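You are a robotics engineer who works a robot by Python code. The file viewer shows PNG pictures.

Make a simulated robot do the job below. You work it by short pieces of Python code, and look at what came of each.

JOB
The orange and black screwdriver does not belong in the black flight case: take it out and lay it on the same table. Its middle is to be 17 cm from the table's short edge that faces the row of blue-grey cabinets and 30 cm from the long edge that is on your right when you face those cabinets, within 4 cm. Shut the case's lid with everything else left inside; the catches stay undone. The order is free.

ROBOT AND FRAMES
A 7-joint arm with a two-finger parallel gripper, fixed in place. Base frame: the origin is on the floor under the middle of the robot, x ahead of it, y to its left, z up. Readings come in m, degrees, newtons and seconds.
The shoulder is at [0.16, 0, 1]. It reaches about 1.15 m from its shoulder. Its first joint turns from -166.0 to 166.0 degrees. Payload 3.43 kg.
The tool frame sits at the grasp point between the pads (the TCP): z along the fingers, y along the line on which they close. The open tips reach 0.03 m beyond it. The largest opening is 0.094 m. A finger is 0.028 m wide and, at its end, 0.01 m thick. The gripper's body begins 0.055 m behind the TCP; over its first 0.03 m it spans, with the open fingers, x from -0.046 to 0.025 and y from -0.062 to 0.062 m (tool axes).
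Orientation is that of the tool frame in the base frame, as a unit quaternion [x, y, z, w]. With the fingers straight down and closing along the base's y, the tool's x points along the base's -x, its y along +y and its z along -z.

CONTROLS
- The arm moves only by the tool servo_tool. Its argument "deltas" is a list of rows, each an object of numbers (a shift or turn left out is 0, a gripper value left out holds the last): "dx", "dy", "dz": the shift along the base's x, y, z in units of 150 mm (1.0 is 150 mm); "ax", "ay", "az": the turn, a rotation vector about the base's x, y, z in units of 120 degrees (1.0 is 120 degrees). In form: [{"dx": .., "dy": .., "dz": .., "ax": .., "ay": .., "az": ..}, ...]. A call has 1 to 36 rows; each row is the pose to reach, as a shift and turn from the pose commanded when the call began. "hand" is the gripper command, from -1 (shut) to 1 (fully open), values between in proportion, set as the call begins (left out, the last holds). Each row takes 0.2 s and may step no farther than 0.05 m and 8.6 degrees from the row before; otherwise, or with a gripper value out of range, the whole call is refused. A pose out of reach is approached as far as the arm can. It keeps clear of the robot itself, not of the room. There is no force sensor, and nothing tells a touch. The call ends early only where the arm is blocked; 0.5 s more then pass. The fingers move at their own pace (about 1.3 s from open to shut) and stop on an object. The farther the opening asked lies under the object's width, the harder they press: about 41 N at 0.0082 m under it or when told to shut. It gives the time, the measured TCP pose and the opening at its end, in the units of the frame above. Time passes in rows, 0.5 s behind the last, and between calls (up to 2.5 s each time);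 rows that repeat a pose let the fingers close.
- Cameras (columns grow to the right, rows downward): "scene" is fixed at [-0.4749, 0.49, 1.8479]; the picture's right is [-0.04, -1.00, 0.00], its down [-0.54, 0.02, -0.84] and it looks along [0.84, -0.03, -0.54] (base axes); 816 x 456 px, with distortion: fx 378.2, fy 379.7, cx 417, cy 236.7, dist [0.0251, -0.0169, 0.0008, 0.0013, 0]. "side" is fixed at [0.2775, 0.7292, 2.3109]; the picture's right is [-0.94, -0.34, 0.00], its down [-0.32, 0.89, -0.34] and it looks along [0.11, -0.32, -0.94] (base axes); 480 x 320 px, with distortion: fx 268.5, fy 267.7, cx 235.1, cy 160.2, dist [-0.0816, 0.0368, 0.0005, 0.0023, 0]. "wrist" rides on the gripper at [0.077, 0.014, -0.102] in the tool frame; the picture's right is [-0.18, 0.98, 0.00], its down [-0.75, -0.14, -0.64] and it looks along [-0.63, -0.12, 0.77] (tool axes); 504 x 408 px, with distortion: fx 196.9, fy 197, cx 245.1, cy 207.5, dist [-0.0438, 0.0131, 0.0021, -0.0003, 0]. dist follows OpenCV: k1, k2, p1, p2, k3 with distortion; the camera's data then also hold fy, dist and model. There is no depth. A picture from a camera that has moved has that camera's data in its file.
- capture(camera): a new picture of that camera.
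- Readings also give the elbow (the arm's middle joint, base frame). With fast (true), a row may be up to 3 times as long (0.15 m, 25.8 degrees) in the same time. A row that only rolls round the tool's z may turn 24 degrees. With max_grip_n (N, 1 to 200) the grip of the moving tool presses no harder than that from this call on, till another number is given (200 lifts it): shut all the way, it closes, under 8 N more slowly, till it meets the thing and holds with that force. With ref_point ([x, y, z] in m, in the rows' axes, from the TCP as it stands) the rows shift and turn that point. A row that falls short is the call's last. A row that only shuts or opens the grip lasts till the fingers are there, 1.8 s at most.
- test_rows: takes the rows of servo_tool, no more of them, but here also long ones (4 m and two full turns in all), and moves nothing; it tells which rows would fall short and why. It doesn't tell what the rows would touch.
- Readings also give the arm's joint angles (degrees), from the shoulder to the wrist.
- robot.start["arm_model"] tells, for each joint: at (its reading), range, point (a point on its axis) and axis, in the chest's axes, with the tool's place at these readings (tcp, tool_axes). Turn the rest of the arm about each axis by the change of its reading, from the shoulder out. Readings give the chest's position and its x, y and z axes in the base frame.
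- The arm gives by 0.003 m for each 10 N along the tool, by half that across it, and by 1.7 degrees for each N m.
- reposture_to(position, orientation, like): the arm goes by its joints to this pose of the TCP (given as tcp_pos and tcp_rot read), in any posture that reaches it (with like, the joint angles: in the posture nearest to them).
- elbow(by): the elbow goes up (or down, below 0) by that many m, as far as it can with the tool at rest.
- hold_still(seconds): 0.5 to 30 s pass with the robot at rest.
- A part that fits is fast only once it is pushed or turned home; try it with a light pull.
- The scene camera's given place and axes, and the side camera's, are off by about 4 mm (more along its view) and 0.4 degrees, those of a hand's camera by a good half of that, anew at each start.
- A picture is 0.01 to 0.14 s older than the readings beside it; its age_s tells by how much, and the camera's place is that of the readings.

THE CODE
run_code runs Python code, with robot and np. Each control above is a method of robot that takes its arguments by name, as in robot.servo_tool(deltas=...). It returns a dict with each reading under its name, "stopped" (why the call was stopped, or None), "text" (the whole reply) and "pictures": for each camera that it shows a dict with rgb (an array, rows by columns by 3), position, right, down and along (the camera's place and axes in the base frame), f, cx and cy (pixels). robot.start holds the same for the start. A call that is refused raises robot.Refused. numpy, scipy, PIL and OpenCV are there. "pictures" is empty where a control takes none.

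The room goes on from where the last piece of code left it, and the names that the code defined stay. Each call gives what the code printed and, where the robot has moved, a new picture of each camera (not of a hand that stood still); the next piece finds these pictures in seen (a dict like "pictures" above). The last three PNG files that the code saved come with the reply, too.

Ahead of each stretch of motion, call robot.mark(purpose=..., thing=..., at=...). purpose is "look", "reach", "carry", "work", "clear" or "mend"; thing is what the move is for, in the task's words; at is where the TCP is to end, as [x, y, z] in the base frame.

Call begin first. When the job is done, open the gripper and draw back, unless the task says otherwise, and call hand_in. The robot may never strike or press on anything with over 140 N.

Request:
begin()

```text
The code runs in /workdir/runs/start0.
t: 0.0
tcp_pos: [0.7903, -0.0107, 1.285]
tcp_rot: [0.0, 1.0, 0.0, 0.0]
gripper_width: 0.0943
joint angles: [2.7, 17.2, 2.3, 74.7, -0.7, 88.2, -0.5]
elbow: [0.3479, -0.0075, 1.4645]
chest position: [0.1611, -0.001, 0.9981]
chest axes: [[1.0, 0.0, -0.0006], [0.0, 1.0, 0.0], [0.0006, 0.0, 1.0]]
at 0 s; pictures: scene, wrist, side
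```

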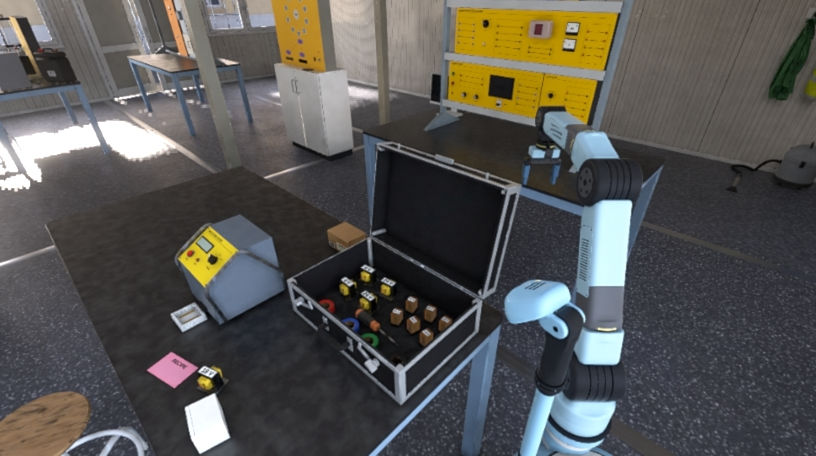

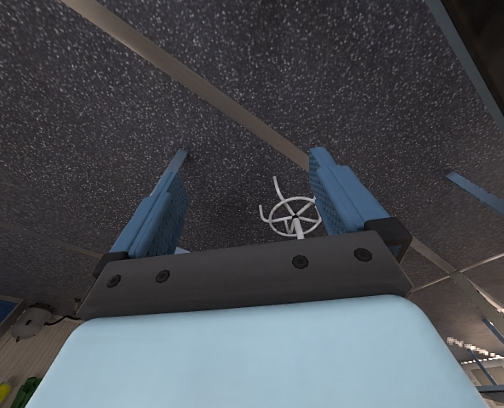

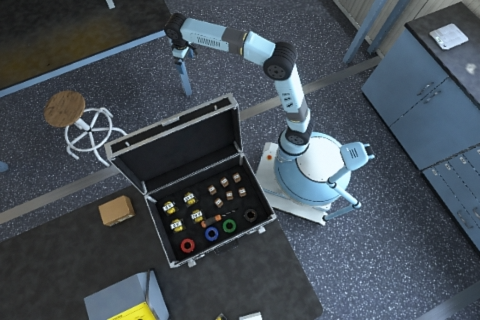

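```python
import numpy as np, cv2, json
from PIL import Image
print({k:(v if k!='pictures' else None) for k,v in robot.start.items() if k not in('text',)})
for k,p in robot.start['pictures'].items():
    print(k,{a:b for a,b in p.items() if a!='rgb'})
P0=robot.start['pictures']
def save(p,name,box=None,s=3):
    im=Image.fromarray(np.asarray(p['rgb']).astype(np.uint8))
    if box: im=im.crop(box)
    im=im.resize((int(im.width*s),int(im.height*s)),Image.LANCZOS); im.save(name)
save(P0['scene'],'a.png',None,2)
save(P0['side'],'b.png',None,3)
save(P0['scene'],'c.png',(270,130,550,420),4)
```

```text
{'stopped': None, 't': 0.0, 'tcp_pos': [0.7903, -0.0107, 1.285], 'tcp_rot': [0.0, 1.0, 0.0, 0.0], 'gripper_width': 0.0943, 'joint angles': [2.7, 17.2, 2.3, 74.7, -0.7, 88.2, -0.5], 'elbow': [0.3479, -0.0075, 1.4645], 'chest position': [0.1611, -0.001, 0.9981], 'chest axes': [[1.0, 0.0, -0.0006], [0.0, 1.0, 0.0], [0.0006, 0.0, 1.0]], 'pictures': None, 'arm_model': {'at': [2.67, 17.16, 2.27, 74.67, -0.67, 88.18, -0.49], 'range': [[-164.0, 164.0], [-84.0, 118.0], [-147.0, 147.0], [2.0, 147.0], [-164.0, 164.0], [-115.0, 115.0], [-172.0, 172.0]], 'point': [[-0.0005, 0.0, -0.1584], [-0.0006, 0.0, 0.0016], [0.0433, -0.0021, 0.1444], [0.1869, -0.0071, 0.4651], [0.3295, -0.0088, 0.5035], [0.6298, -0.0113, 0.4942], [0.6298, -0.0113, 0.4242]], 'axis': [[0.0006, 0.0, -1.0], [0.0466, 0.9989, 0.0], [0.2941, -0.0138, 0.9557], [0.0088, 0.9999, 0.0117], [0.9995, -0.0084, -0.031], [0.0084, 1.0, 0.0], [0.0007, 0.0, -1.0]], 'slides': [False, False, False, False, False, False, False], 'tcp': [0.6299, -0.0113, 0.2892], 'tool_axes': [[-1.0, -0.0001, -0.0007], [-0.0001, 1.0, 0.0], [0.0007, 0.0, -1.0]]}}
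scene {'position': array([-0.4749,  0.49  ,  1.8479]), 'right': array([-0.0359, -0.9994,  0.    ]), 'down': array([-0.5425,  0.0195, -0.8398]), 'along': array([ 0.8393, -0.0301, -0.5429]), 'f': 378.2, 'cx': 417.0, 'cy': 236.7, 'fy': 379.7, 'dist': array([ 0.0251, -0.0169,  0.0008,  0.0013,  0.    ]), 'model': 'radial', 'age_s': 0.073}
wrist {'position': array([0.7141, 0.0027, 1.3867]), 'right': array([ 1.825e-01,  9.832e-01, -4.000e-04]), 'down': array([ 0.7537, -0.1397,  0.6423]), 'along': array([ 0.6314, -0.1175, -0.7665]), 'f': 196.9, 'cx': 245.1, 'cy': 207.5, 'fy': 197.0, 'dist': array([-0.0438,  0.0131,  0.0021, -0.0003,  0.    ]), 'model': 'radial', 'age_s': 0.042}
side {'position': array([0.2775, 0.7292, 2.3109]), 'right': array([-0.9413, -0.3375,  0.    ]), 'down': array([-0.3174,  0.8854, -0.3395]), 'along': array([ 0.1146, -0.3196, -0.9406]), 'f': 268.5, 'cx': 235.1, 'cy': 160.2, 'fy': 267.7, 'dist': array([-0.0816,  0.0368,  0.0005,  0.0023,  0.    ]), 'model': 'radial', 'age_s': 0.052}
at 0 s; pictures: a.png, b.png, c.png
```

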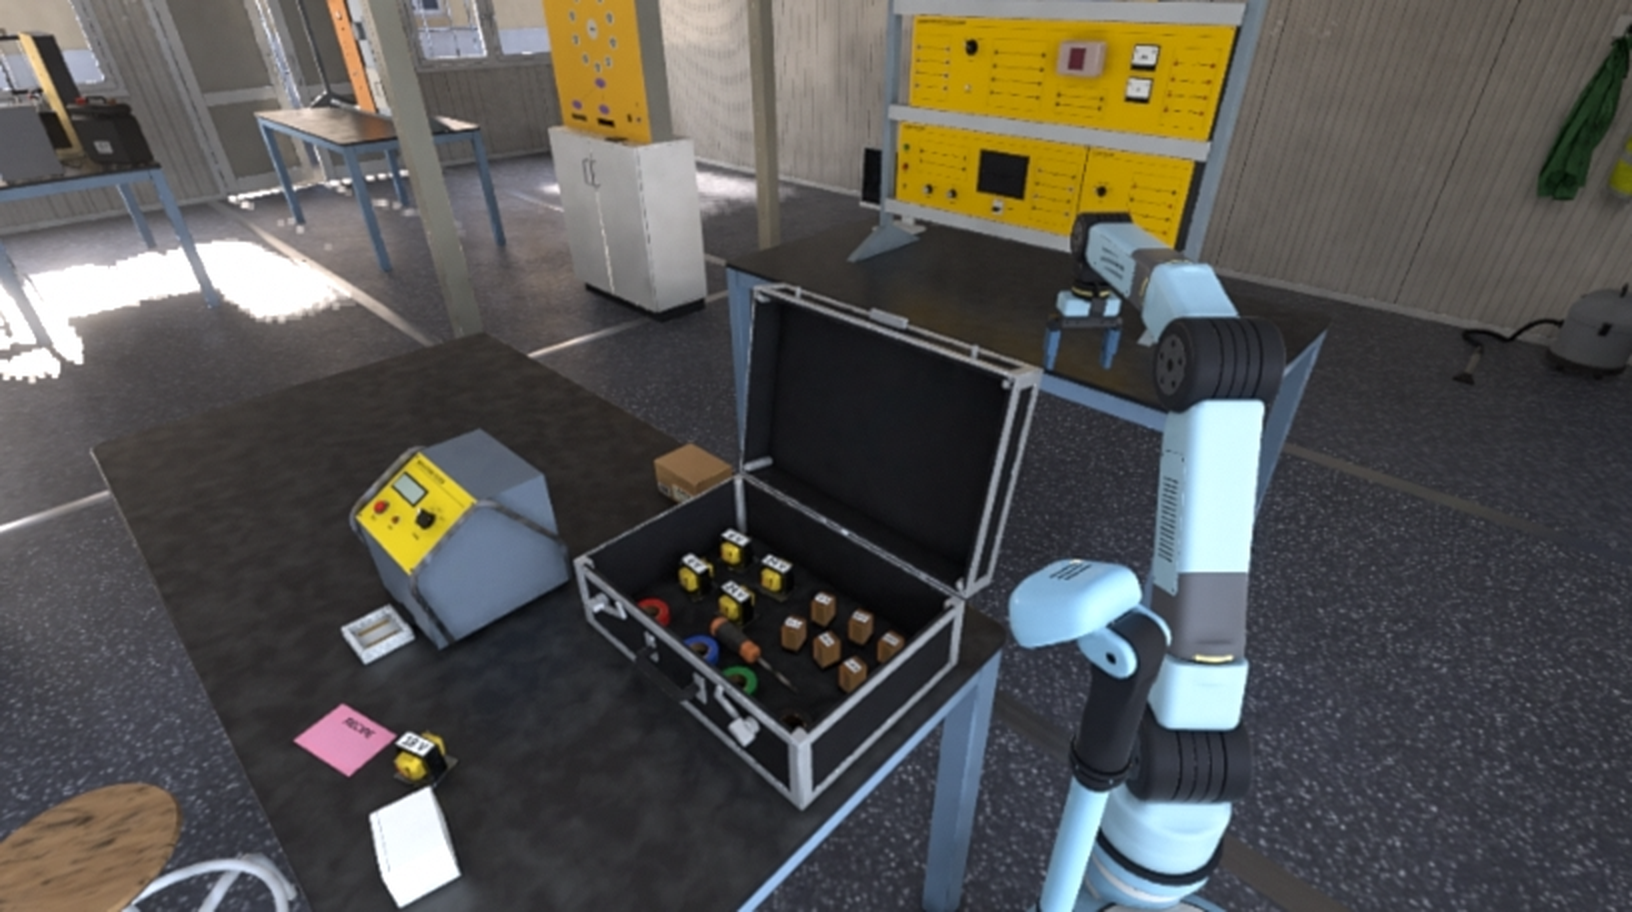

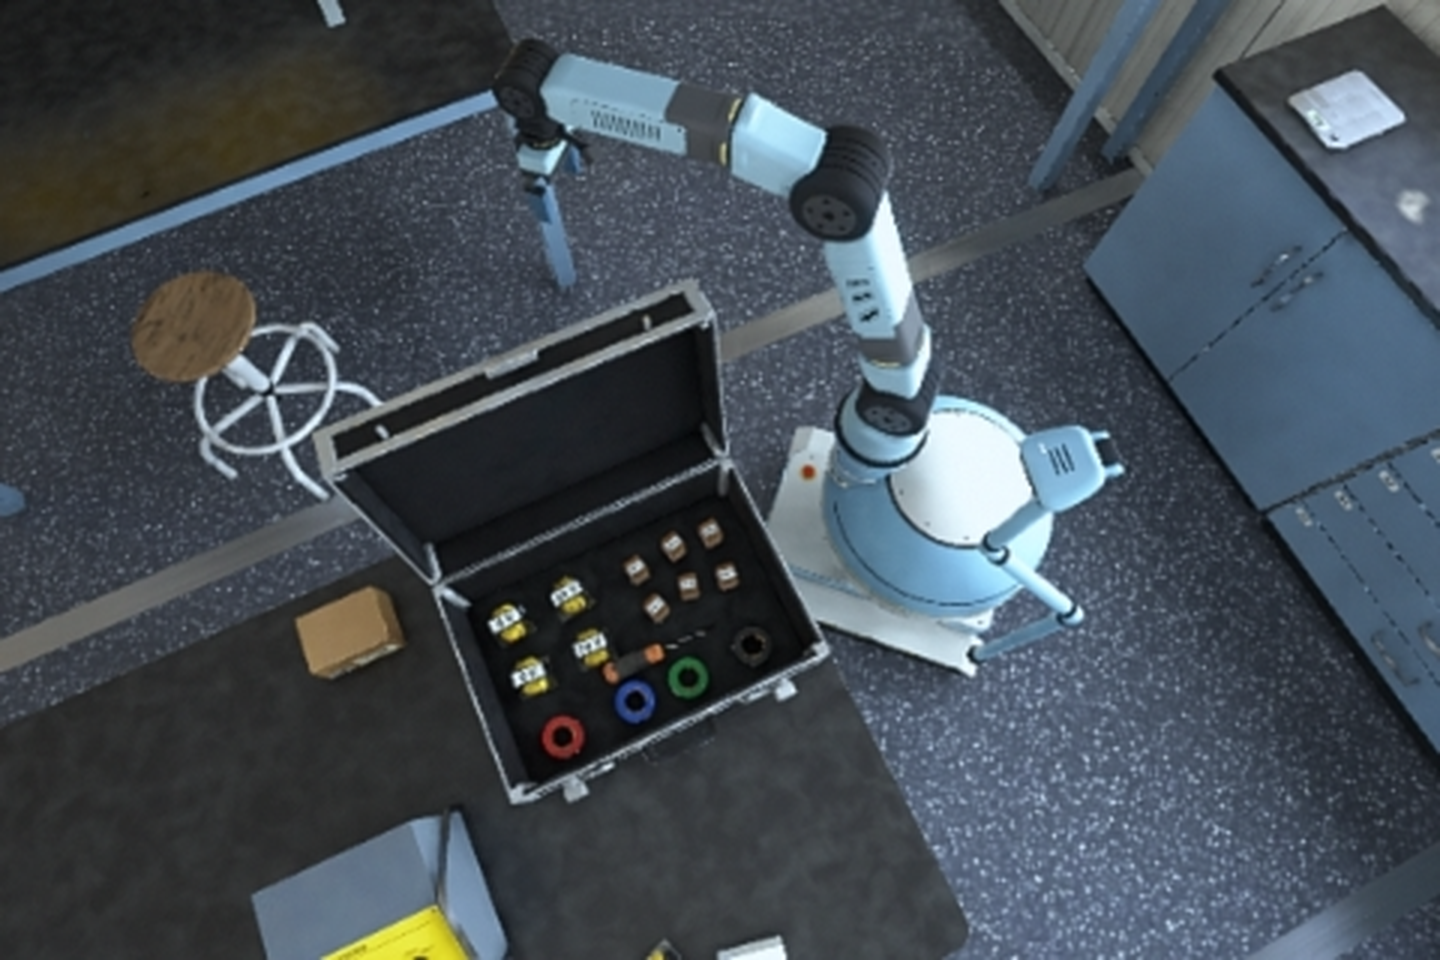

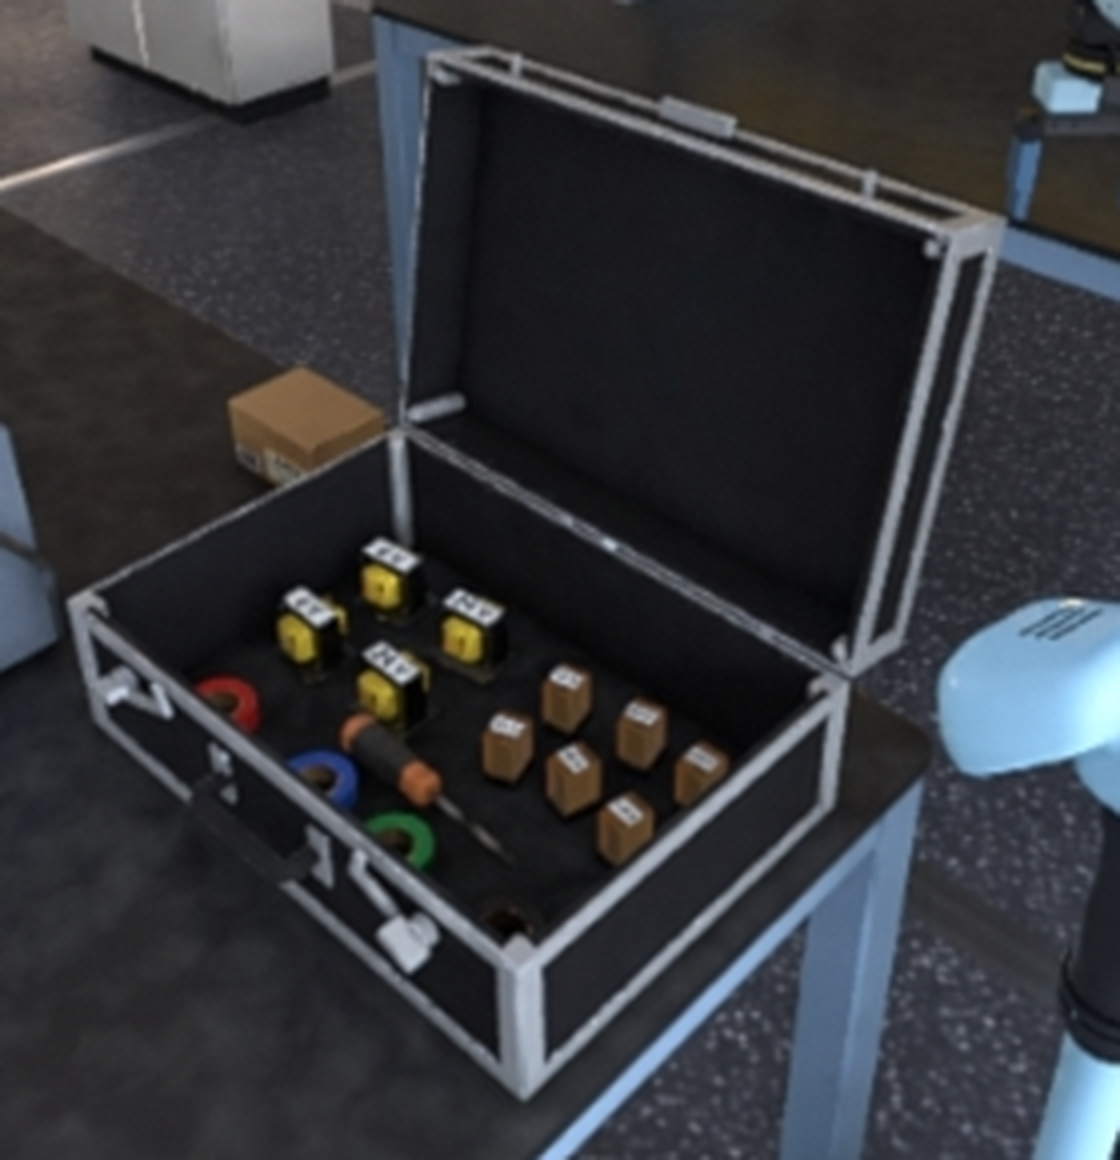

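```python
def cap(cam,n=1):
    ps=[robot.capture(camera=cam)['pictures'][cam] for _ in range(n)]
    p=dict(ps[0]); p['rgb']=np.mean([np.asarray(q['rgb'],float) for q in ps],0); return p
def K(p): return np.array([[p['f'],0,p['cx']],[0,p.get('fy',p['f']),p['cy']],[0,0,1.]])
def Rm(p): return np.array([p['right'],p['down'],p['along']],float)
def ray(p,uv):
    x=cv2.undistortPointsIter(np.array([[uv]],float),K(p),np.array(p['dist'],float),None,None,(3,100,1e-10))[0,0]
    d=Rm(p).T@np.array([x[0],x[1],1]); return np.array(p['position'],float),d/np.linalg.norm(d)
def onz(p,uv,z):
    o,d=ray(p,uv); return o+d*(z-o[2])/d[2]
def proj(p,X):
    X=np.atleast_2d(np.array(X,float)); Xc=(X-p['position'])@Rm(p).T
    return cv2.projectPoints(Xc,np.zeros(3),np.zeros(3),K(p),np.array(p['dist'],float))[0][:,0]
def tri(*obs):
    A=np.zeros((3,3));b=np.zeros(3);rs=[]
    for p,uv in obs:
        o,d=ray(p,uv);M=np.eye(3)-np.outer(d,d);A+=M;b+=M@o;rs.append((o,M))
    X=np.linalg.solve(A,b); return X,[float(np.linalg.norm(M@(X-o))) for o,M in rs]
from PIL import ImageDraw
def zoom(p,name,box,s=6,gamma=0.7,pts=None,lines=None,grid=10):
    a=np.clip(np.asarray(p['rgb'],float)/255,0,1)**gamma*255
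    im=Image.fromarray(a.astype(np.uint8)).crop(box); im=im.resize((im.width*s,im.height*s),Image.BICUBIC)
    d=ImageDraw.Draw(im)
    f=lambda u,v:((u-box[0]+.5)*s,(v-box[1]+.5)*s)
    if grid:
      for u in range((box[0]//grid+1)*grid,box[2],grid):
        x=f(u,0)[0]; d.line([x,0,x,6],fill='yellow'); d.text((x+2,6),str(u),fill='yellow')
      for v in range((box[1]//grid+1)*grid,box[3],grid):
        y=f(0,v)[1]; d.line([0,y,6,y],fill='yellow'); d.text((8,y-4),str(v),fill='yellow')
    if pts is not None:
        for u,v in pts:
            x,y=f(u,v); d.ellipse([x-3,y-3,x+3,y+3],outline='cyan')
    if lines is not None:
        for L in lines: d.line([f(*q) for q in L],fill='lime')
    im.save(name)
SC=cap('scene',8); SD=cap('side',8)
zoom(SD,'a.png',(90,80,300,290),6)
zoom(SC,'b.png',(275,235,525,420),6)
zoom(SC,'c.png',(355,130,535,260),7)
```

```text
at 0 s; pictures: a.png, b.png, c.png
```

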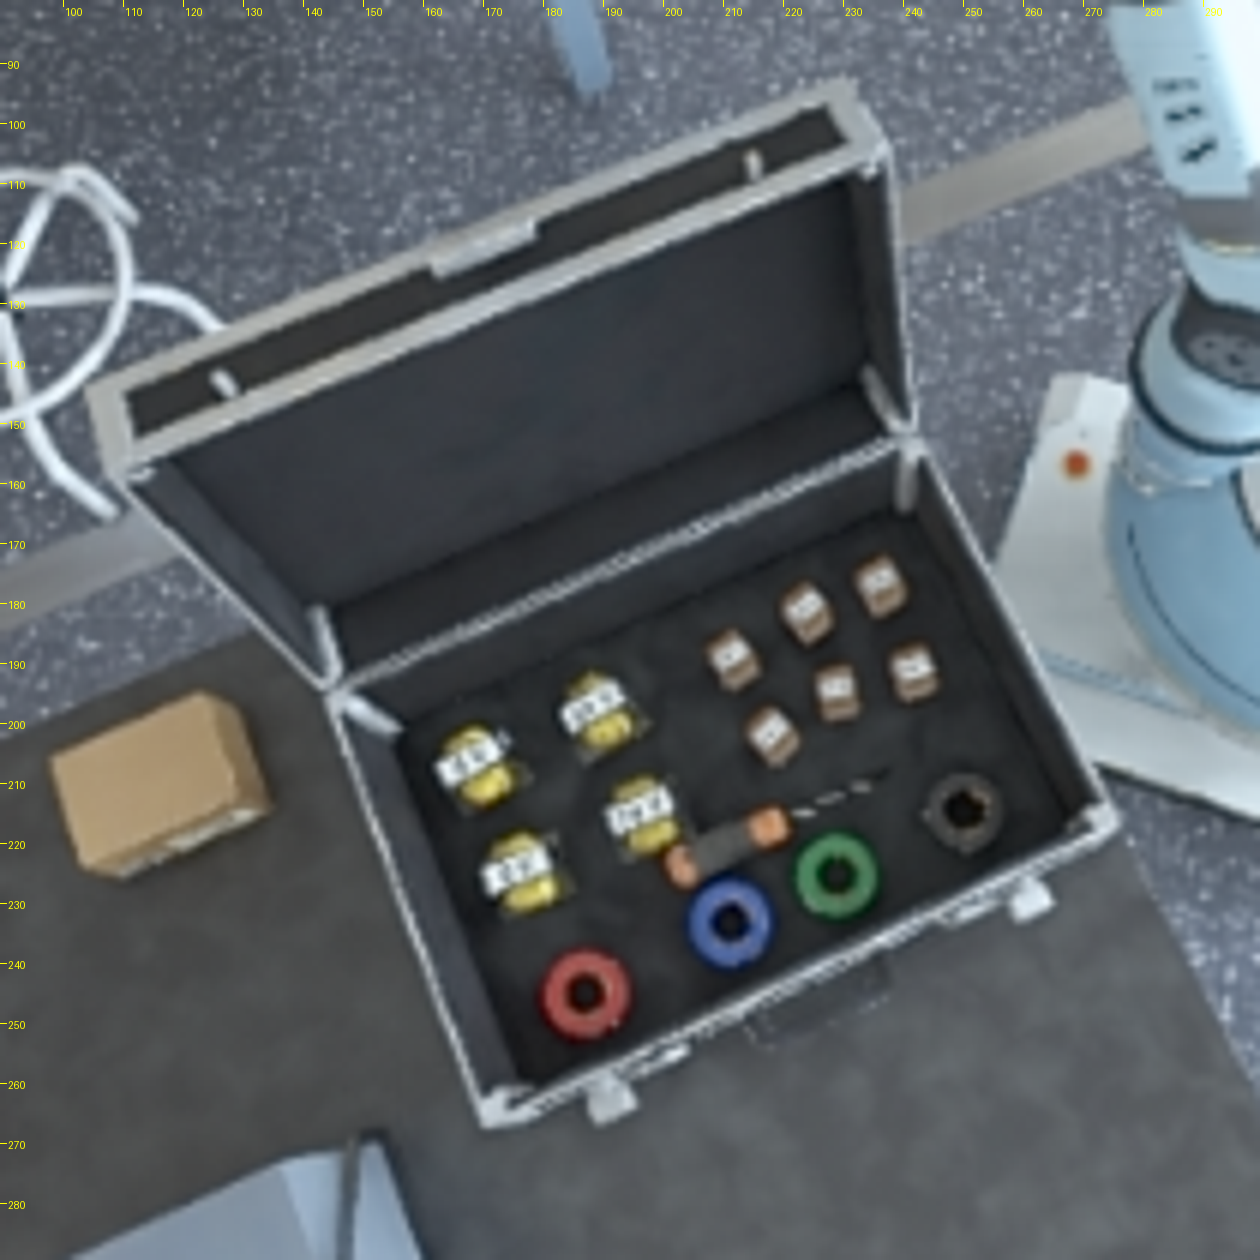

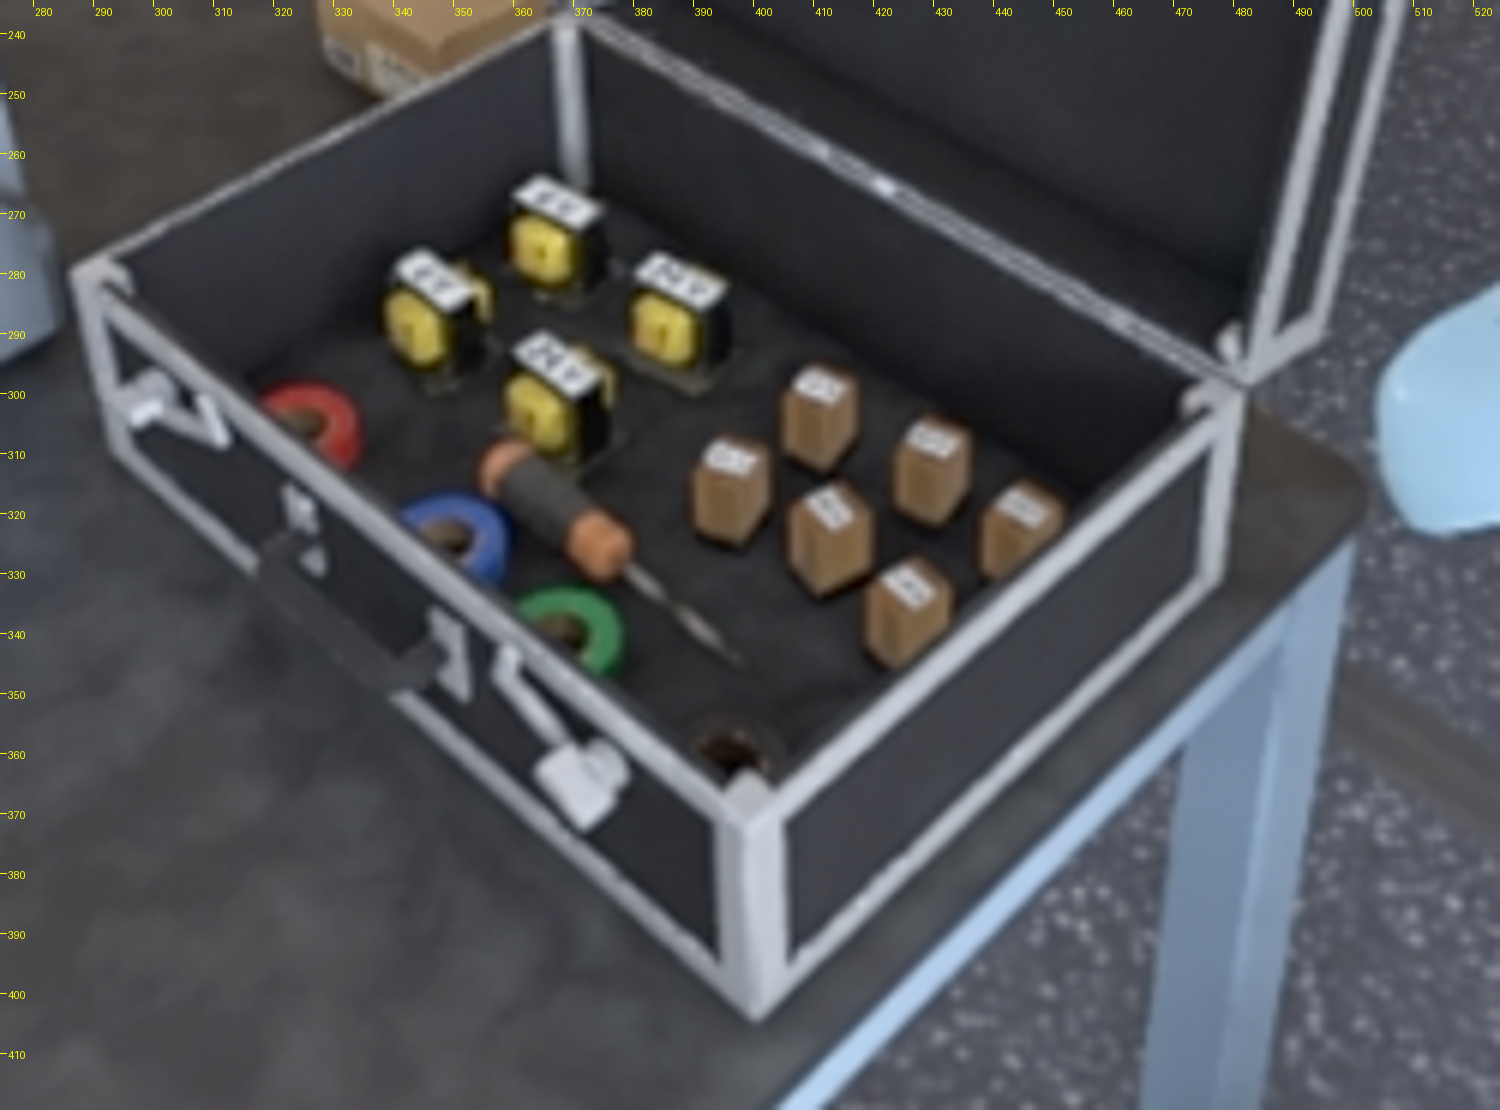

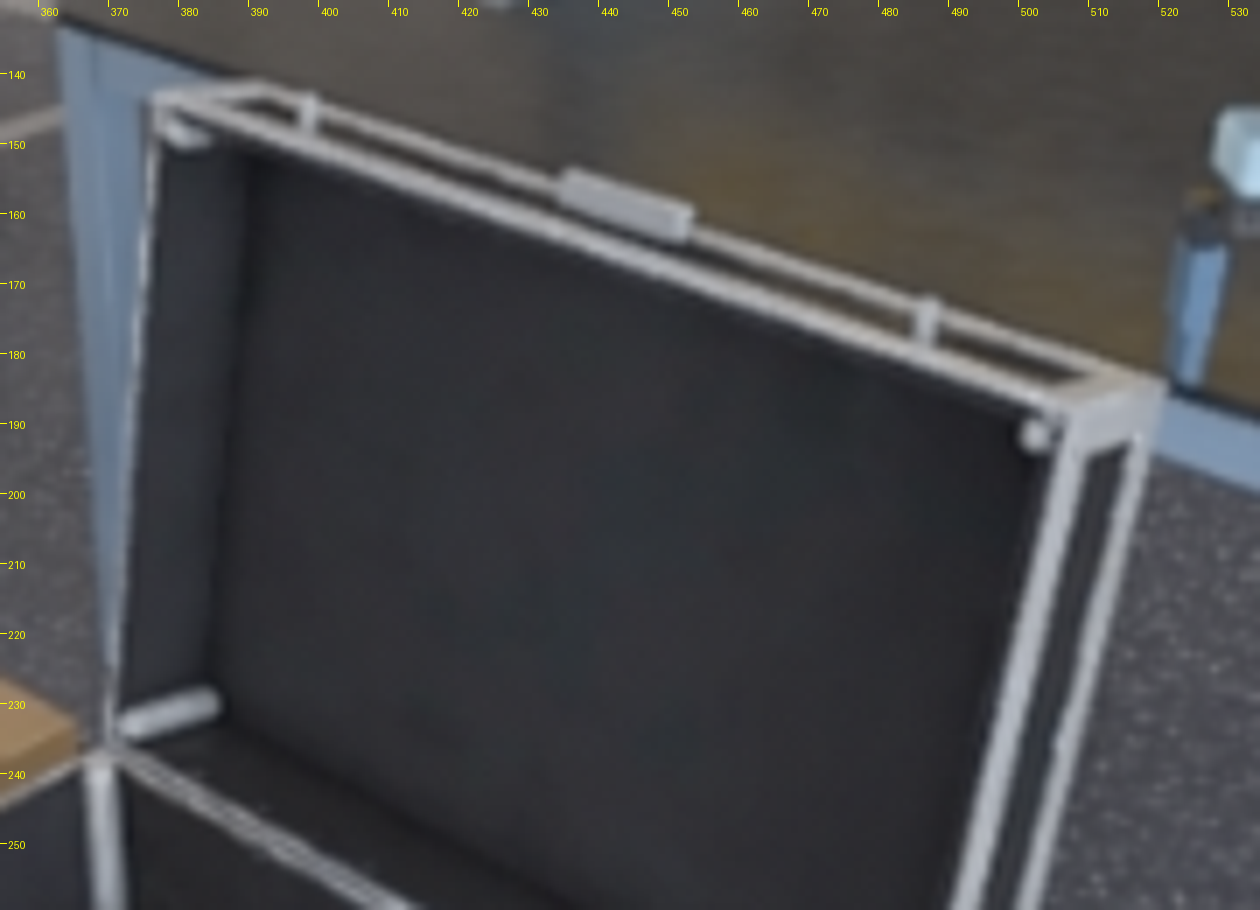

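```python
np.set_printoptions(precision=4,suppress=True)
sd=lambda x,y:(90+x/6-.5,80+y/6-.5)
s1=lambda x,y:(275+x/6-.5,235+y/6-.5)
s2=lambda x,y:(355+x/7-.5,130+y/7-.5)
F={'FL':(sd(482,1128),s1(72,272)),'FR':(sd(1120,828),s1(752,830)),'HR':(sd(922,440),s1(1247,392)),'HL':(sd(325,693),s1(565,18)),
'LLi':(sd(107,475),s2(152,95)),'LLo':(sd(88,392),s2(262,82)),'LRi':(sd(888,145),s2(1075,410)),'LRo':(sd(850,80),s2(1165,382)),
'tabL':(sd(433,264),s2(565,175)),'tabR':(sd(536,225),s2(690,210)),
'hbutt':(sd(682,866),s1(505,468)),'hfront':(sd(769,826),s1(600,545)),'tip':(sd(890,772),s1(745,664)),
'green':(sd(836,875),s1(562,630)),'blue':(sd(731,921),s1(447,537)),'red':(sd(585,993),s1(300,423)),
't24':(sd(640,810),s1(556,363)),'t24b':(sd(594,703),s1(680,281)),'box1':(sd(771,733),s1(731,457)),'box2':(sd(836,688),s1(829,507)),'box3':(sd(913,667),s1(908,583))}
X={}
for k,(a,b) in F.items():
    X[k],e=tri((SD,a),(SC,b)); print(k,X[k],np.round(e,4))
zoom(SD,'a.png',(180,180,400,320),6)
zoom(SC,'b.png',(20,140,420,456),3,grid=20)
zoom(SD,'c.png',(0,150,200,320),6)
```

```text
FL [0.5329 0.8847 1.0362] [0.0081 0.0081]
FR [0.1526 0.5063 1.033 ] [0.0054 0.0054]
HR [0.4067 0.2503 1.0403] [0.0039 0.0039]
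HL [0.7899 0.6266 1.0337] [0.0101 0.0101]
LLi [0.8316 0.5804 1.4008] [0.0073 0.0073]
LLo [0.879  0.5296 1.3897] [0.0039 0.0039]
LRi [0.4591 0.2013 1.3992] [0.0066 0.0066]
LRo [0.5023 0.1544 1.3894] [0.005 0.005]
tabL [0.6995 0.3829 1.4063] [0.0064 0.0064]
tabR [0.6491 0.3331 1.4072] [0.0038 0.0038]
hbutt [0.4796 0.6466 0.9308] [0.0089 0.0089]
hfront [0.4231 0.5897 0.9262] [0.0089 0.0089]
tip [0.3422 0.5101 0.9205] [0.0087 0.0087]
green [0.3555 0.6074 0.934 ] [0.0065 0.0065]
blue [0.4242 0.6739 0.9338] [0.0077 0.0077]
red [0.5162 0.7693 0.9345] [0.0075 0.0075]
t24 [0.5239 0.6184 0.9692] [0.0088 0.0088]
t24b [0.595  0.5487 0.9694] [0.0093 0.0093]
box1 [0.4457 0.5187 0.9668] [0.0069 0.0069]
box2 [0.4075 0.4648 0.966 ] [0.008 0.008]
box3 [0.3521 0.4255 0.9662] [0.008 0.008]
at 0 s; pictures: a.png, b.png, c.png
```

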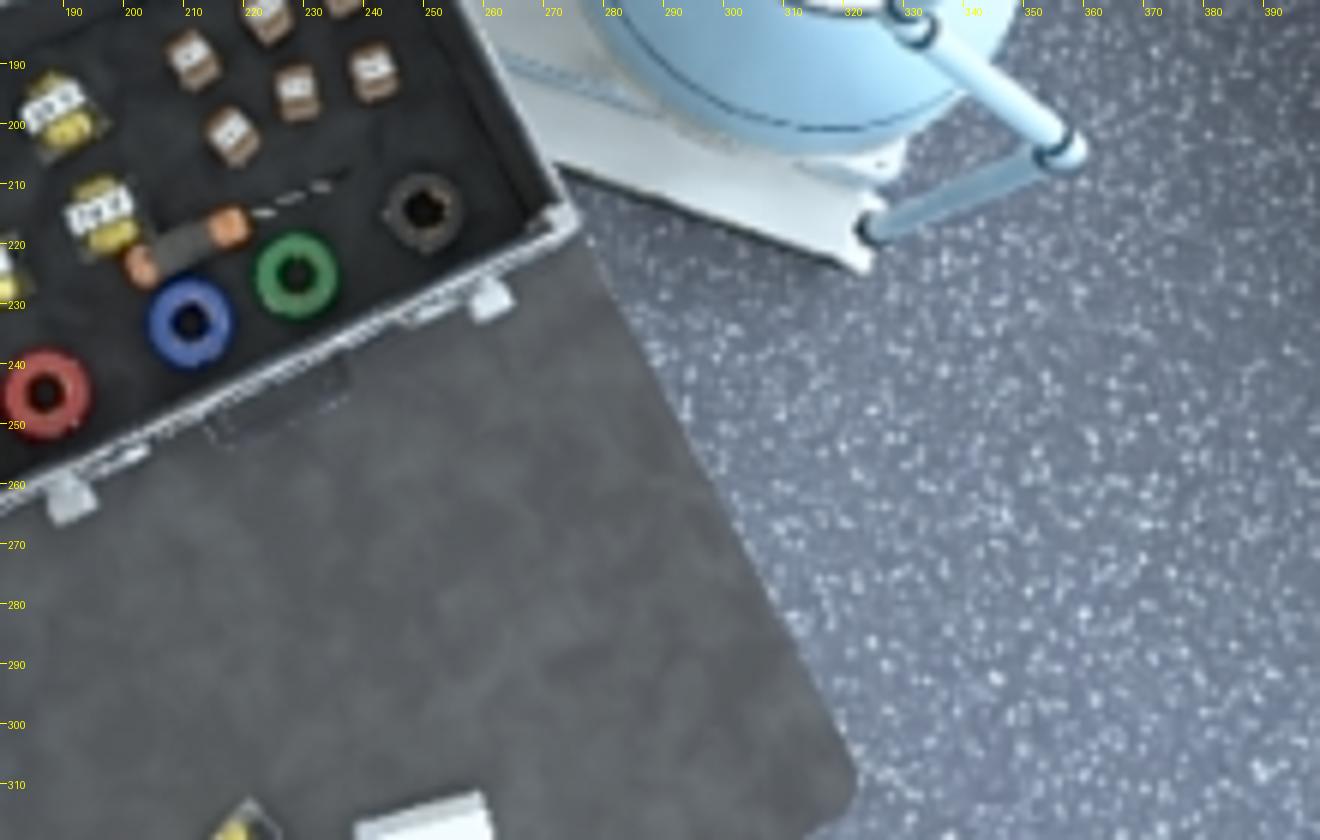

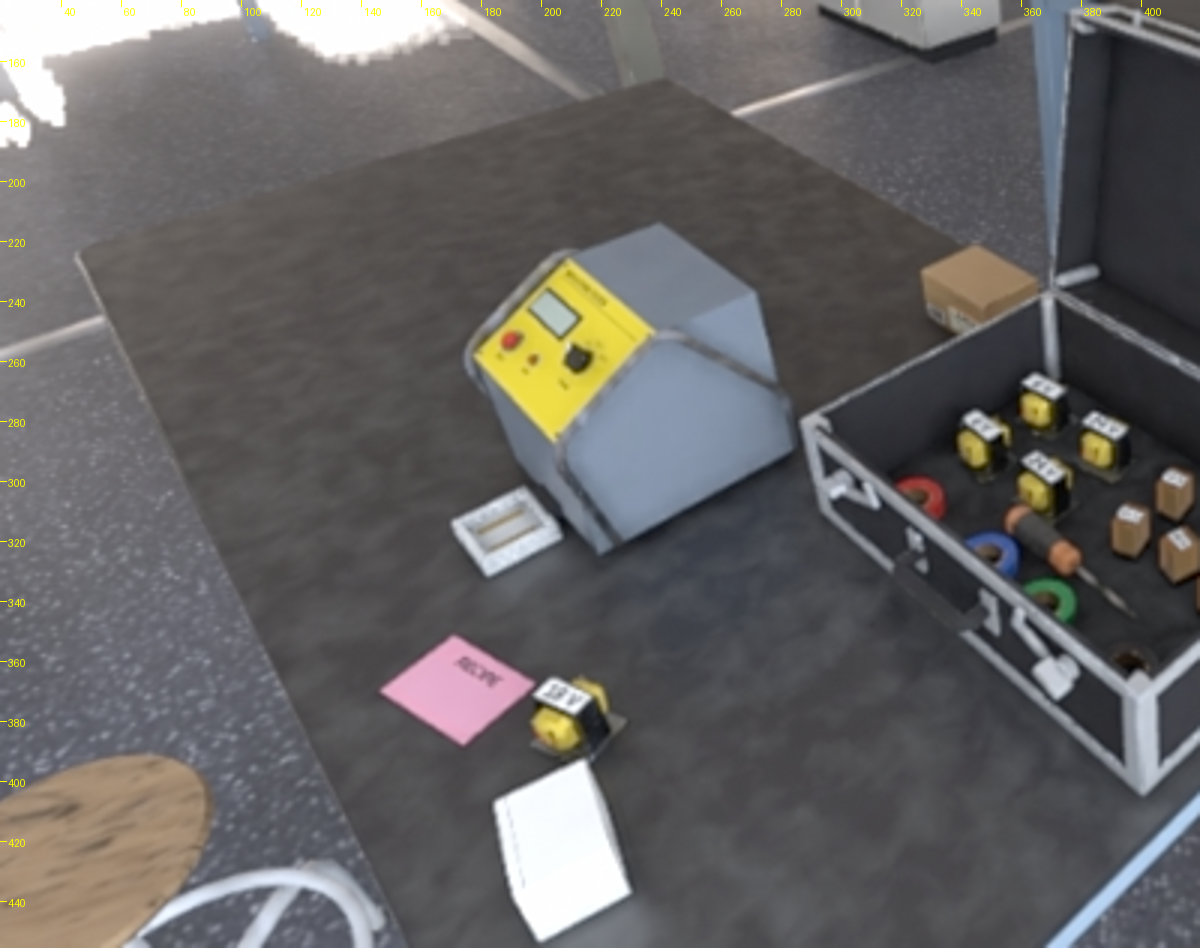

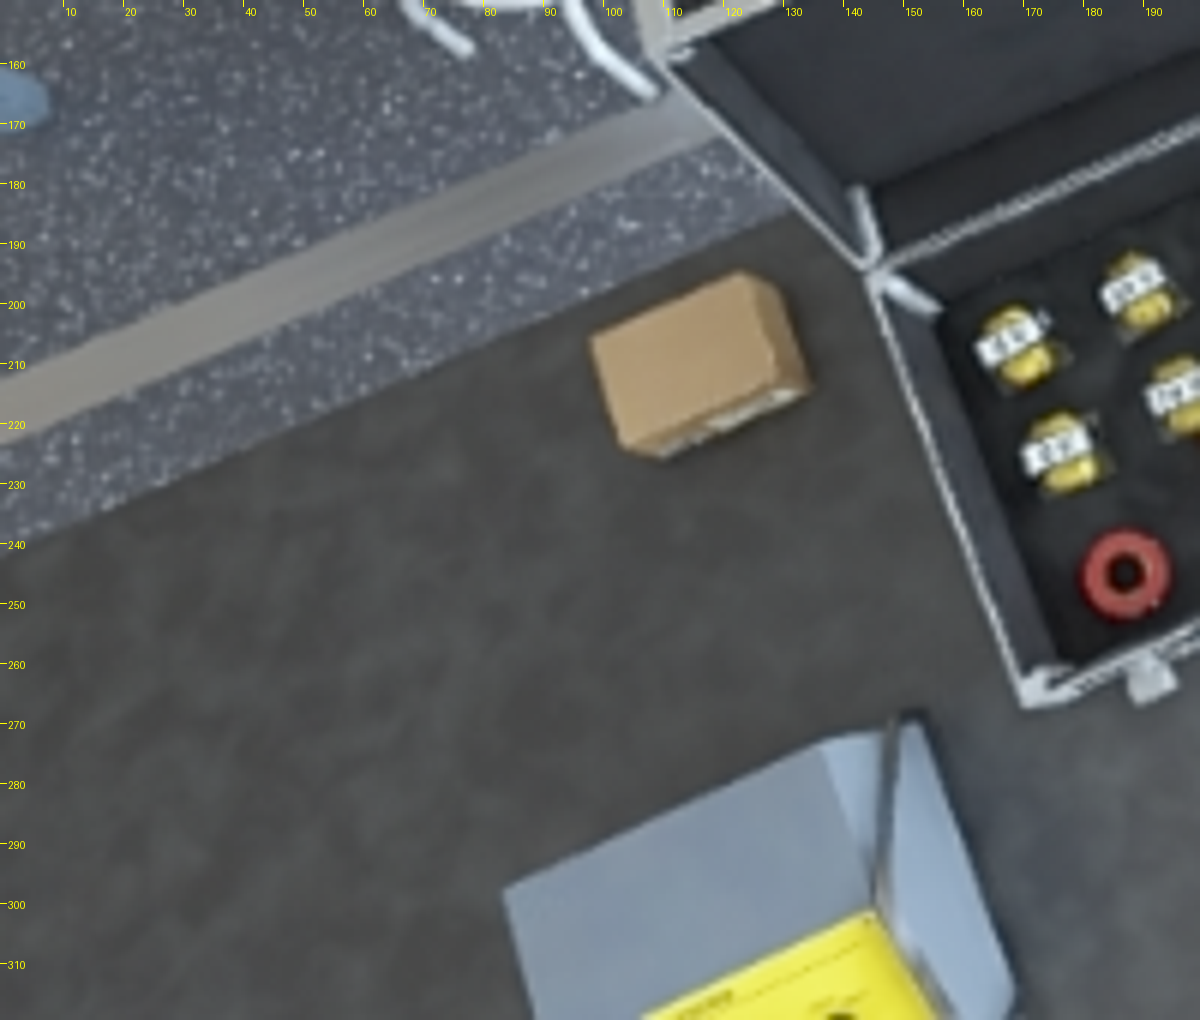

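```python
def z_at(p,uv,xy):
    o,d=ray(p,uv); t=np.dot(np.array(xy)-o[:2],d[:2])/np.dot(d[:2],d[:2]); return o+t*d
print(z_at(SC,s1(757,1022),X['FR'][:2]), z_at(SC,s1(1220,585),X['HR'][:2]), z_at(SC,s1(112,455),X['FL'][:2]))
sa=lambda x,y:(180+x/6-.5,180+y/6-.5)
sb=lambda x,y:(20+x/3-.5,140+y/3-.5)
sc_=lambda x,y:(0+x/6-.5,150+y/6-.5)
print('box corner',tri((SD,sc_(592,338)),(SC,sb(921,272))), tri((SD,sc_(743,272)),(SC,sb(1038,280))))
print('white', tri((SD,sa(483,793)),(SC,sb(631,893))))
U=np.array([1,1,0])/2**.5; V=np.array([-1,1,0])/2**.5
uv=lambda P:np.array([P@U,P@V,P[2]])
for z in (0.88,0.9):
  print('z',z)
  for n,p,pts in [('side short',SD,[sa(585,250),sa(720,495),sa(852,755)]),('side long +v',SD,[sa(845,812),sa(805,838)]),('side long -v',SD,[sc_(0,552),sc_(400,378),sc_(785,212)]),
    ('scene short',SC,[s1(1355,528),s1(1000,885),s1(780,1100),sb(1050,942)]),('scene long +v',SC,[sb(78,262),sb(240,600),sb(408,945)]),('scene long -v',SC,[sb(675,82),sb(945,235),s1(1345,460),s1(1255,400)]),('scene far',SC,[sb(90,245),sb(650,82)])]:
    print(n,[uv(onz(p,q,z))[:2] for q in pts])
for k in X: print(k,uv(X[k]))
zoom(SC,'a.png',(500,90,600,200),10)
zoom(SD,'b.png',(150,0,230,90),12)
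```

```text
[0.1524 0.5126 0.8965] [0.4081 0.2554 0.8951] [0.5292 0.894  0.8989]
box corner (array([1.0003, 0.7946, 0.9589]), [0.053997420018650384, 0.053997420018650016]) (array([0.9137, 0.6552, 0.9771]), [0.007785692815166953, 0.007785692815167235])
white (array([0.0788, 0.9359, 0.9028]), [0.007835507685321992, 0.00783550768532171])
z 0.88
side short [array([0.4382, 0.2555]), array([0.4319, 0.4857]), array([0.434 , 0.7078])]
side long +v [array([0.4604, 0.7415]), array([0.4988, 0.7437])]
side long -v [array([ 1.829 , -0.2682]), array([ 1.4567, -0.2671]), array([ 1.0809, -0.2647])]
scene short [array([ 0.4447, -0.21  ]), array([0.4424, 0.114 ]), array([0.4437, 0.2671]), array([0.4422, 0.3932])]
scene long +v [array([2.4236, 0.7581]), array([1.3764, 0.758 ]), array([0.8312, 0.7571])]
scene long -v [array([ 2.4332, -0.2584]), array([ 1.4596, -0.2562]), array([ 0.4793, -0.2536]), array([ 0.5487, -0.2603])]
scene far [array([2.4783, 0.7349]), array([ 2.4728, -0.2213])]
z 0.9
side short [array([0.4421, 0.2564]), array([0.4358, 0.4833]), array([0.4379, 0.7024])]
side long +v [array([0.464 , 0.7356]), array([0.5018, 0.7377])]
side long -v [array([ 1.8134, -0.26  ]), array([ 1.4463, -0.2589]), array([ 1.0758, -0.2565])]
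scene short [array([ 0.4357, -0.1916]), array([0.4335, 0.1258]), array([0.4348, 0.2757]), array([0.4333, 0.3992])]
scene long +v [array([2.3738, 0.7565]), array([1.3482, 0.7565]), array([0.8143, 0.7556])]
scene long -v [array([ 2.3831, -0.239 ]), array([ 1.4296, -0.2368]), array([ 0.4696, -0.2343]), array([ 0.5376, -0.2408])]
scene far [array([2.4273, 0.7338]), array([ 2.4219, -0.2026])]
FL [1.0024 0.2487 1.0362]
FR [0.4659 0.2501 1.033 ]
HR [ 0.4646 -0.1106  1.0403]
HL [ 1.0016 -0.1154  1.0337]
LLi [ 0.9984 -0.1776  1.4008]
LLo [ 0.9961 -0.2471  1.3897]
LRi [ 0.467  -0.1823  1.3992]
LRo [ 0.4644 -0.246   1.3894]
tabL [ 0.7654 -0.2239  1.4063]
tabR [ 0.6945 -0.2235  1.4072]
hbutt [0.7964 0.1181 0.9308]
hfront [0.7162 0.1178 0.9262]
tip [0.6026 0.1187 0.9205]
green [0.6808 0.1781 0.934 ]
blue [0.7765 0.1765 0.9338]
red [0.909  0.179  0.9345]
t24 [0.8078 0.0669 0.9692]
t24b [ 0.8087 -0.0328  0.9694]
box1 [0.6819 0.0517 0.9668]
box2 [0.6168 0.0406 0.966 ]
box3 [0.5498 0.0519 0.9662]
at 0 s; pictures: a.png, b.png
```

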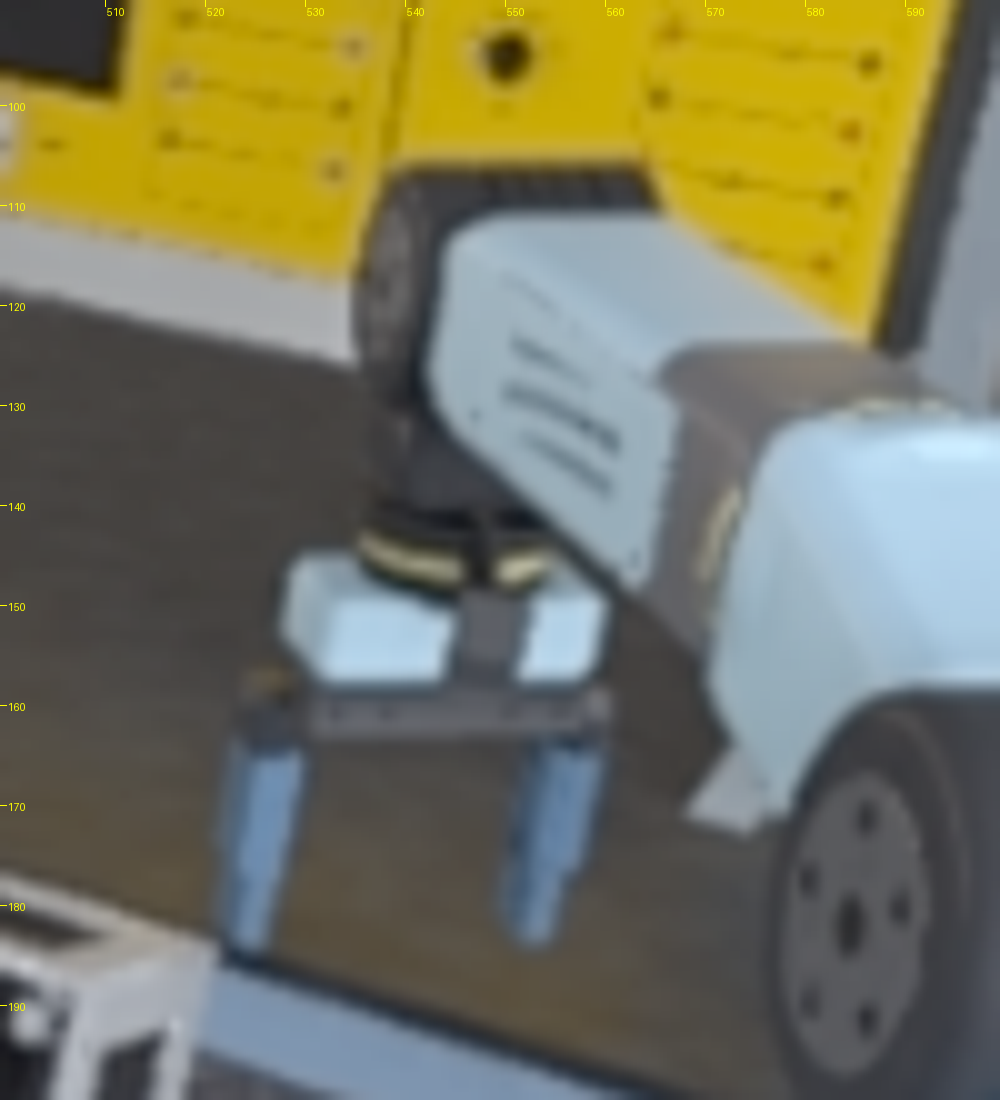

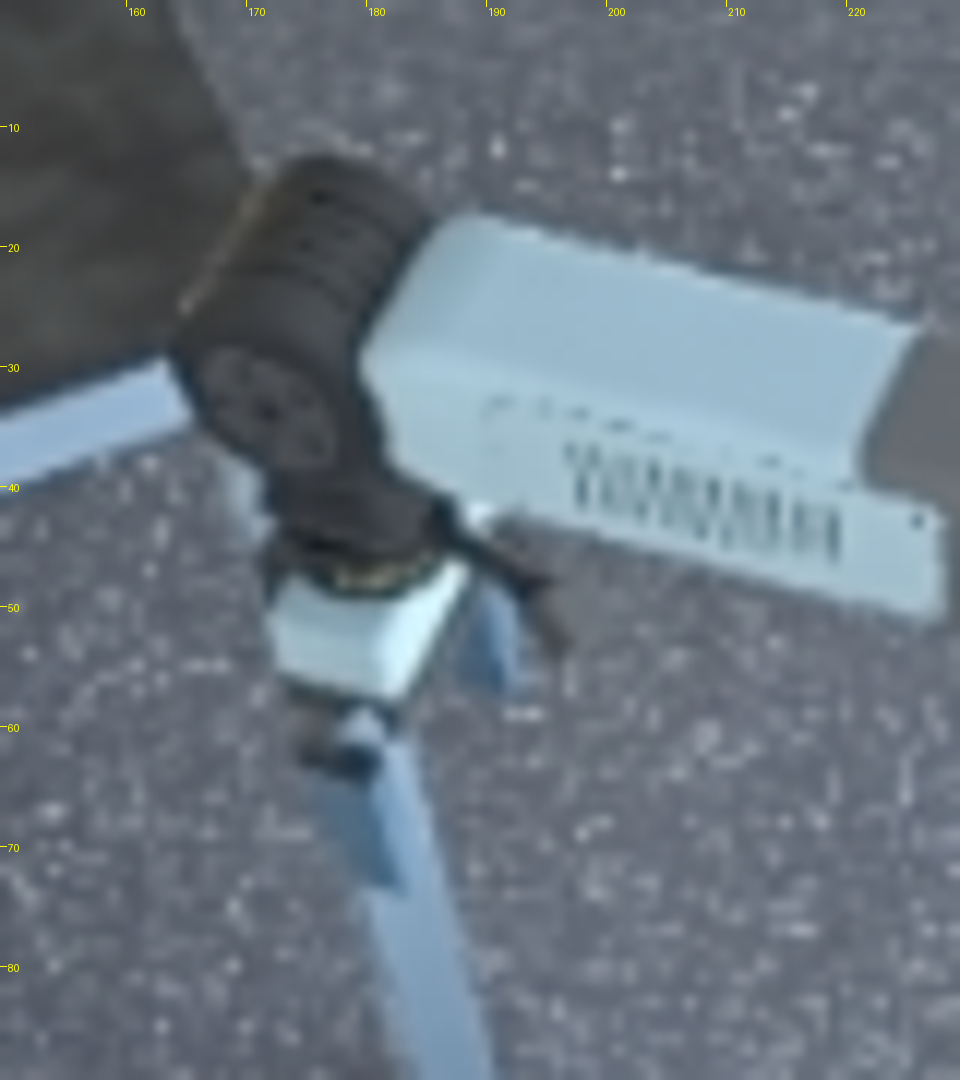

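```python
from scipy.spatial.transform import Rotation as Ro, Slerp
from scipy.interpolate import PchipInterpolator, CubicSpline
Z=np.array([0,0,1.])
W=lambda u,v,z:u*U+v*V+z*Z
print('tips pred',proj(SC,[[0.7903,-0.0107+.052,1.255],[0.7903,-0.0107-.052,1.255]]),proj(SD,[[0.7903,-0.0107+.052,1.255],[0.7903,-0.0107-.052,1.255]]))
R0=Ro.from_quat([0,1,0,0]); cmd={'p':np.array(robot.start['tcp_pos']),'R':R0}
yaw=lambda a:Ro.from_euler('z',a,degrees=True)*R0
def torows(poses,base=None):
    b=base or cmd; rows=[]
    for p,R in poses:
        d=(p-b['p'])/0.15; a=np.degrees((R*b['R'].inv()).as_rotvec())/120
        rows.append(dict(dx=float(d[0]),dy=float(d[1]),dz=float(d[2]),ax=float(a[0]),ay=float(a[1]),az=float(a[2])))
    return rows
def path(wps,step=0.04,rstep=7,base=None,ease=(2,3)):
    b=base or cmd
    P=np.array([b['p']]+[w[0] for w in wps]); Rs=Ro.concatenate([b['R']]+[w[1] for w in wps])
    seg=[max(np.linalg.norm(P[i+1]-P[i]),np.degrees((Rs[i+1]*Rs[i].inv()).magnitude())*step/rstep,1e-5) for i in range(len(P)-1)]
    s=np.r_[0,np.cumsum(seg)]
    sp=PchipInterpolator(s,np.array([uv(q) for q in P])); sl=Slerp(s,Rs)
    ss=np.linspace(0,s[-1],600); Q=sp(ss); RR=sl(ss)
    c=np.r_[0,np.cumsum(np.maximum(np.linalg.norm(np.diff(Q,axis=0),axis=1)/step,np.degrees((RR[1:]*RR[:-1].inv()).magnitude())/rstep)+1e-9)]
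    n=1
    while True:
        w=np.array([min(1,(i+1)/(ease[0]+1),(n-i)/(ease[1]+1)) for i in range(n)])
        if w.sum()>=c[-1]: break
        n+=1
    t=np.clip(np.interp(np.cumsum(w)/w.sum()*c[-1],c,ss),0,s[-1])
    return [(W(*sp(x)),sl(x)) for x in t]
LOG=[]
def go(poses,**kw):
    r=robot.servo_tool(deltas=torows(poses),**kw)
    cmd['p'],cmd['R']=poses[-1]; LOG.append(r)
    Rr=Ro.from_quat(r['tcp_rot'])
    print('t',r['t'],'stopped',r['stopped'],'uvz',uv(np.array(r['tcp_pos'])),'err',uv(np.array(r['tcp_pos'])-cmd['p']),'rerr',np.degrees((Rr*cmd['R'].inv()).as_rotvec()).round(2),'w',r['gripper_width'],'\n q',r['joint angles'],'elbow uvz',uv(np.array(r['elbow'])))
    return r
AM=robot.start['arm_model']; CH=np.array(robot.start['chest position']); CA=np.array(robot.start['chest axes']).T
def fk(q):
    T=np.eye(4); pts=[]
    for i in range(7):
        p=np.array(AM['point'][i]); pts.append(T[:3,:3]@p+T[:3,3])
        a=np.array(AM['axis'][i]);R=Ro.from_rotvec(a/np.linalg.norm(a)*np.radians(q[i]-AM['at'][i])).as_matrix()
        M=np.eye(4);M[:3,:3]=R;M[:3,3]=p-R@p;T=T@M
    pts.append(T[:3,:3]@np.array(AM['tcp'])+T[:3,3])
    return np.array(pts)@CA.T+CH, CA@T[:3,:3]@np.array(AM['tool_axes']).T
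p1=path([(W(0.62,-0.47,1.44),yaw(15)),(W(0.72,-0.24,1.50),yaw(45))],ease=(2,2))
print(len(p1)); print(robot.test_rows(deltas=torows(p1))['text'])
print(robot.test_rows(deltas=torows([p1[-1],(W(.73,0,1.45),yaw(45)),(W(.73,.118,1.1),yaw(45)),(W(.73,.118,.947),yaw(45)),(W(.73,.118,1.12),yaw(45)),(W(.65,.447,1.12),yaw(45)),(W(.65,.447,.93),yaw(45))])))
```

```text
tips pred [[526.4533 182.9855]
 [554.5478 182.5044]] [[182.9452  74.2791]
 [191.5268  58.0437]]
14
would fall short: row 9, 10, 11, 12, 13, 14 (row 9: joint 6 at its end (1 is at the shoulder); short by 0.03 m and 4.0 degrees; no clear posture reaches the last pose from here; it does with the tool turned by [21.0, -21.0, 0.0] degrees about the base axes)
{'stopped': None, 'text': 'would fall short: row 1, 2 (row 1: joint 6 at its end (1 is at the shoulder); short by 0.061 m and 6.0 degrees; another posture of the arm reaches the last pose)', 'would fall short': 'row 1, 2 (row 1: joint 6 at its end (1 is at the shoulder); short by 0.061 m and 6.0 degrees; another posture of the arm reaches the last pose)', 'pictures': {}}
at 0 s; pictures: scene, wrist, side
```

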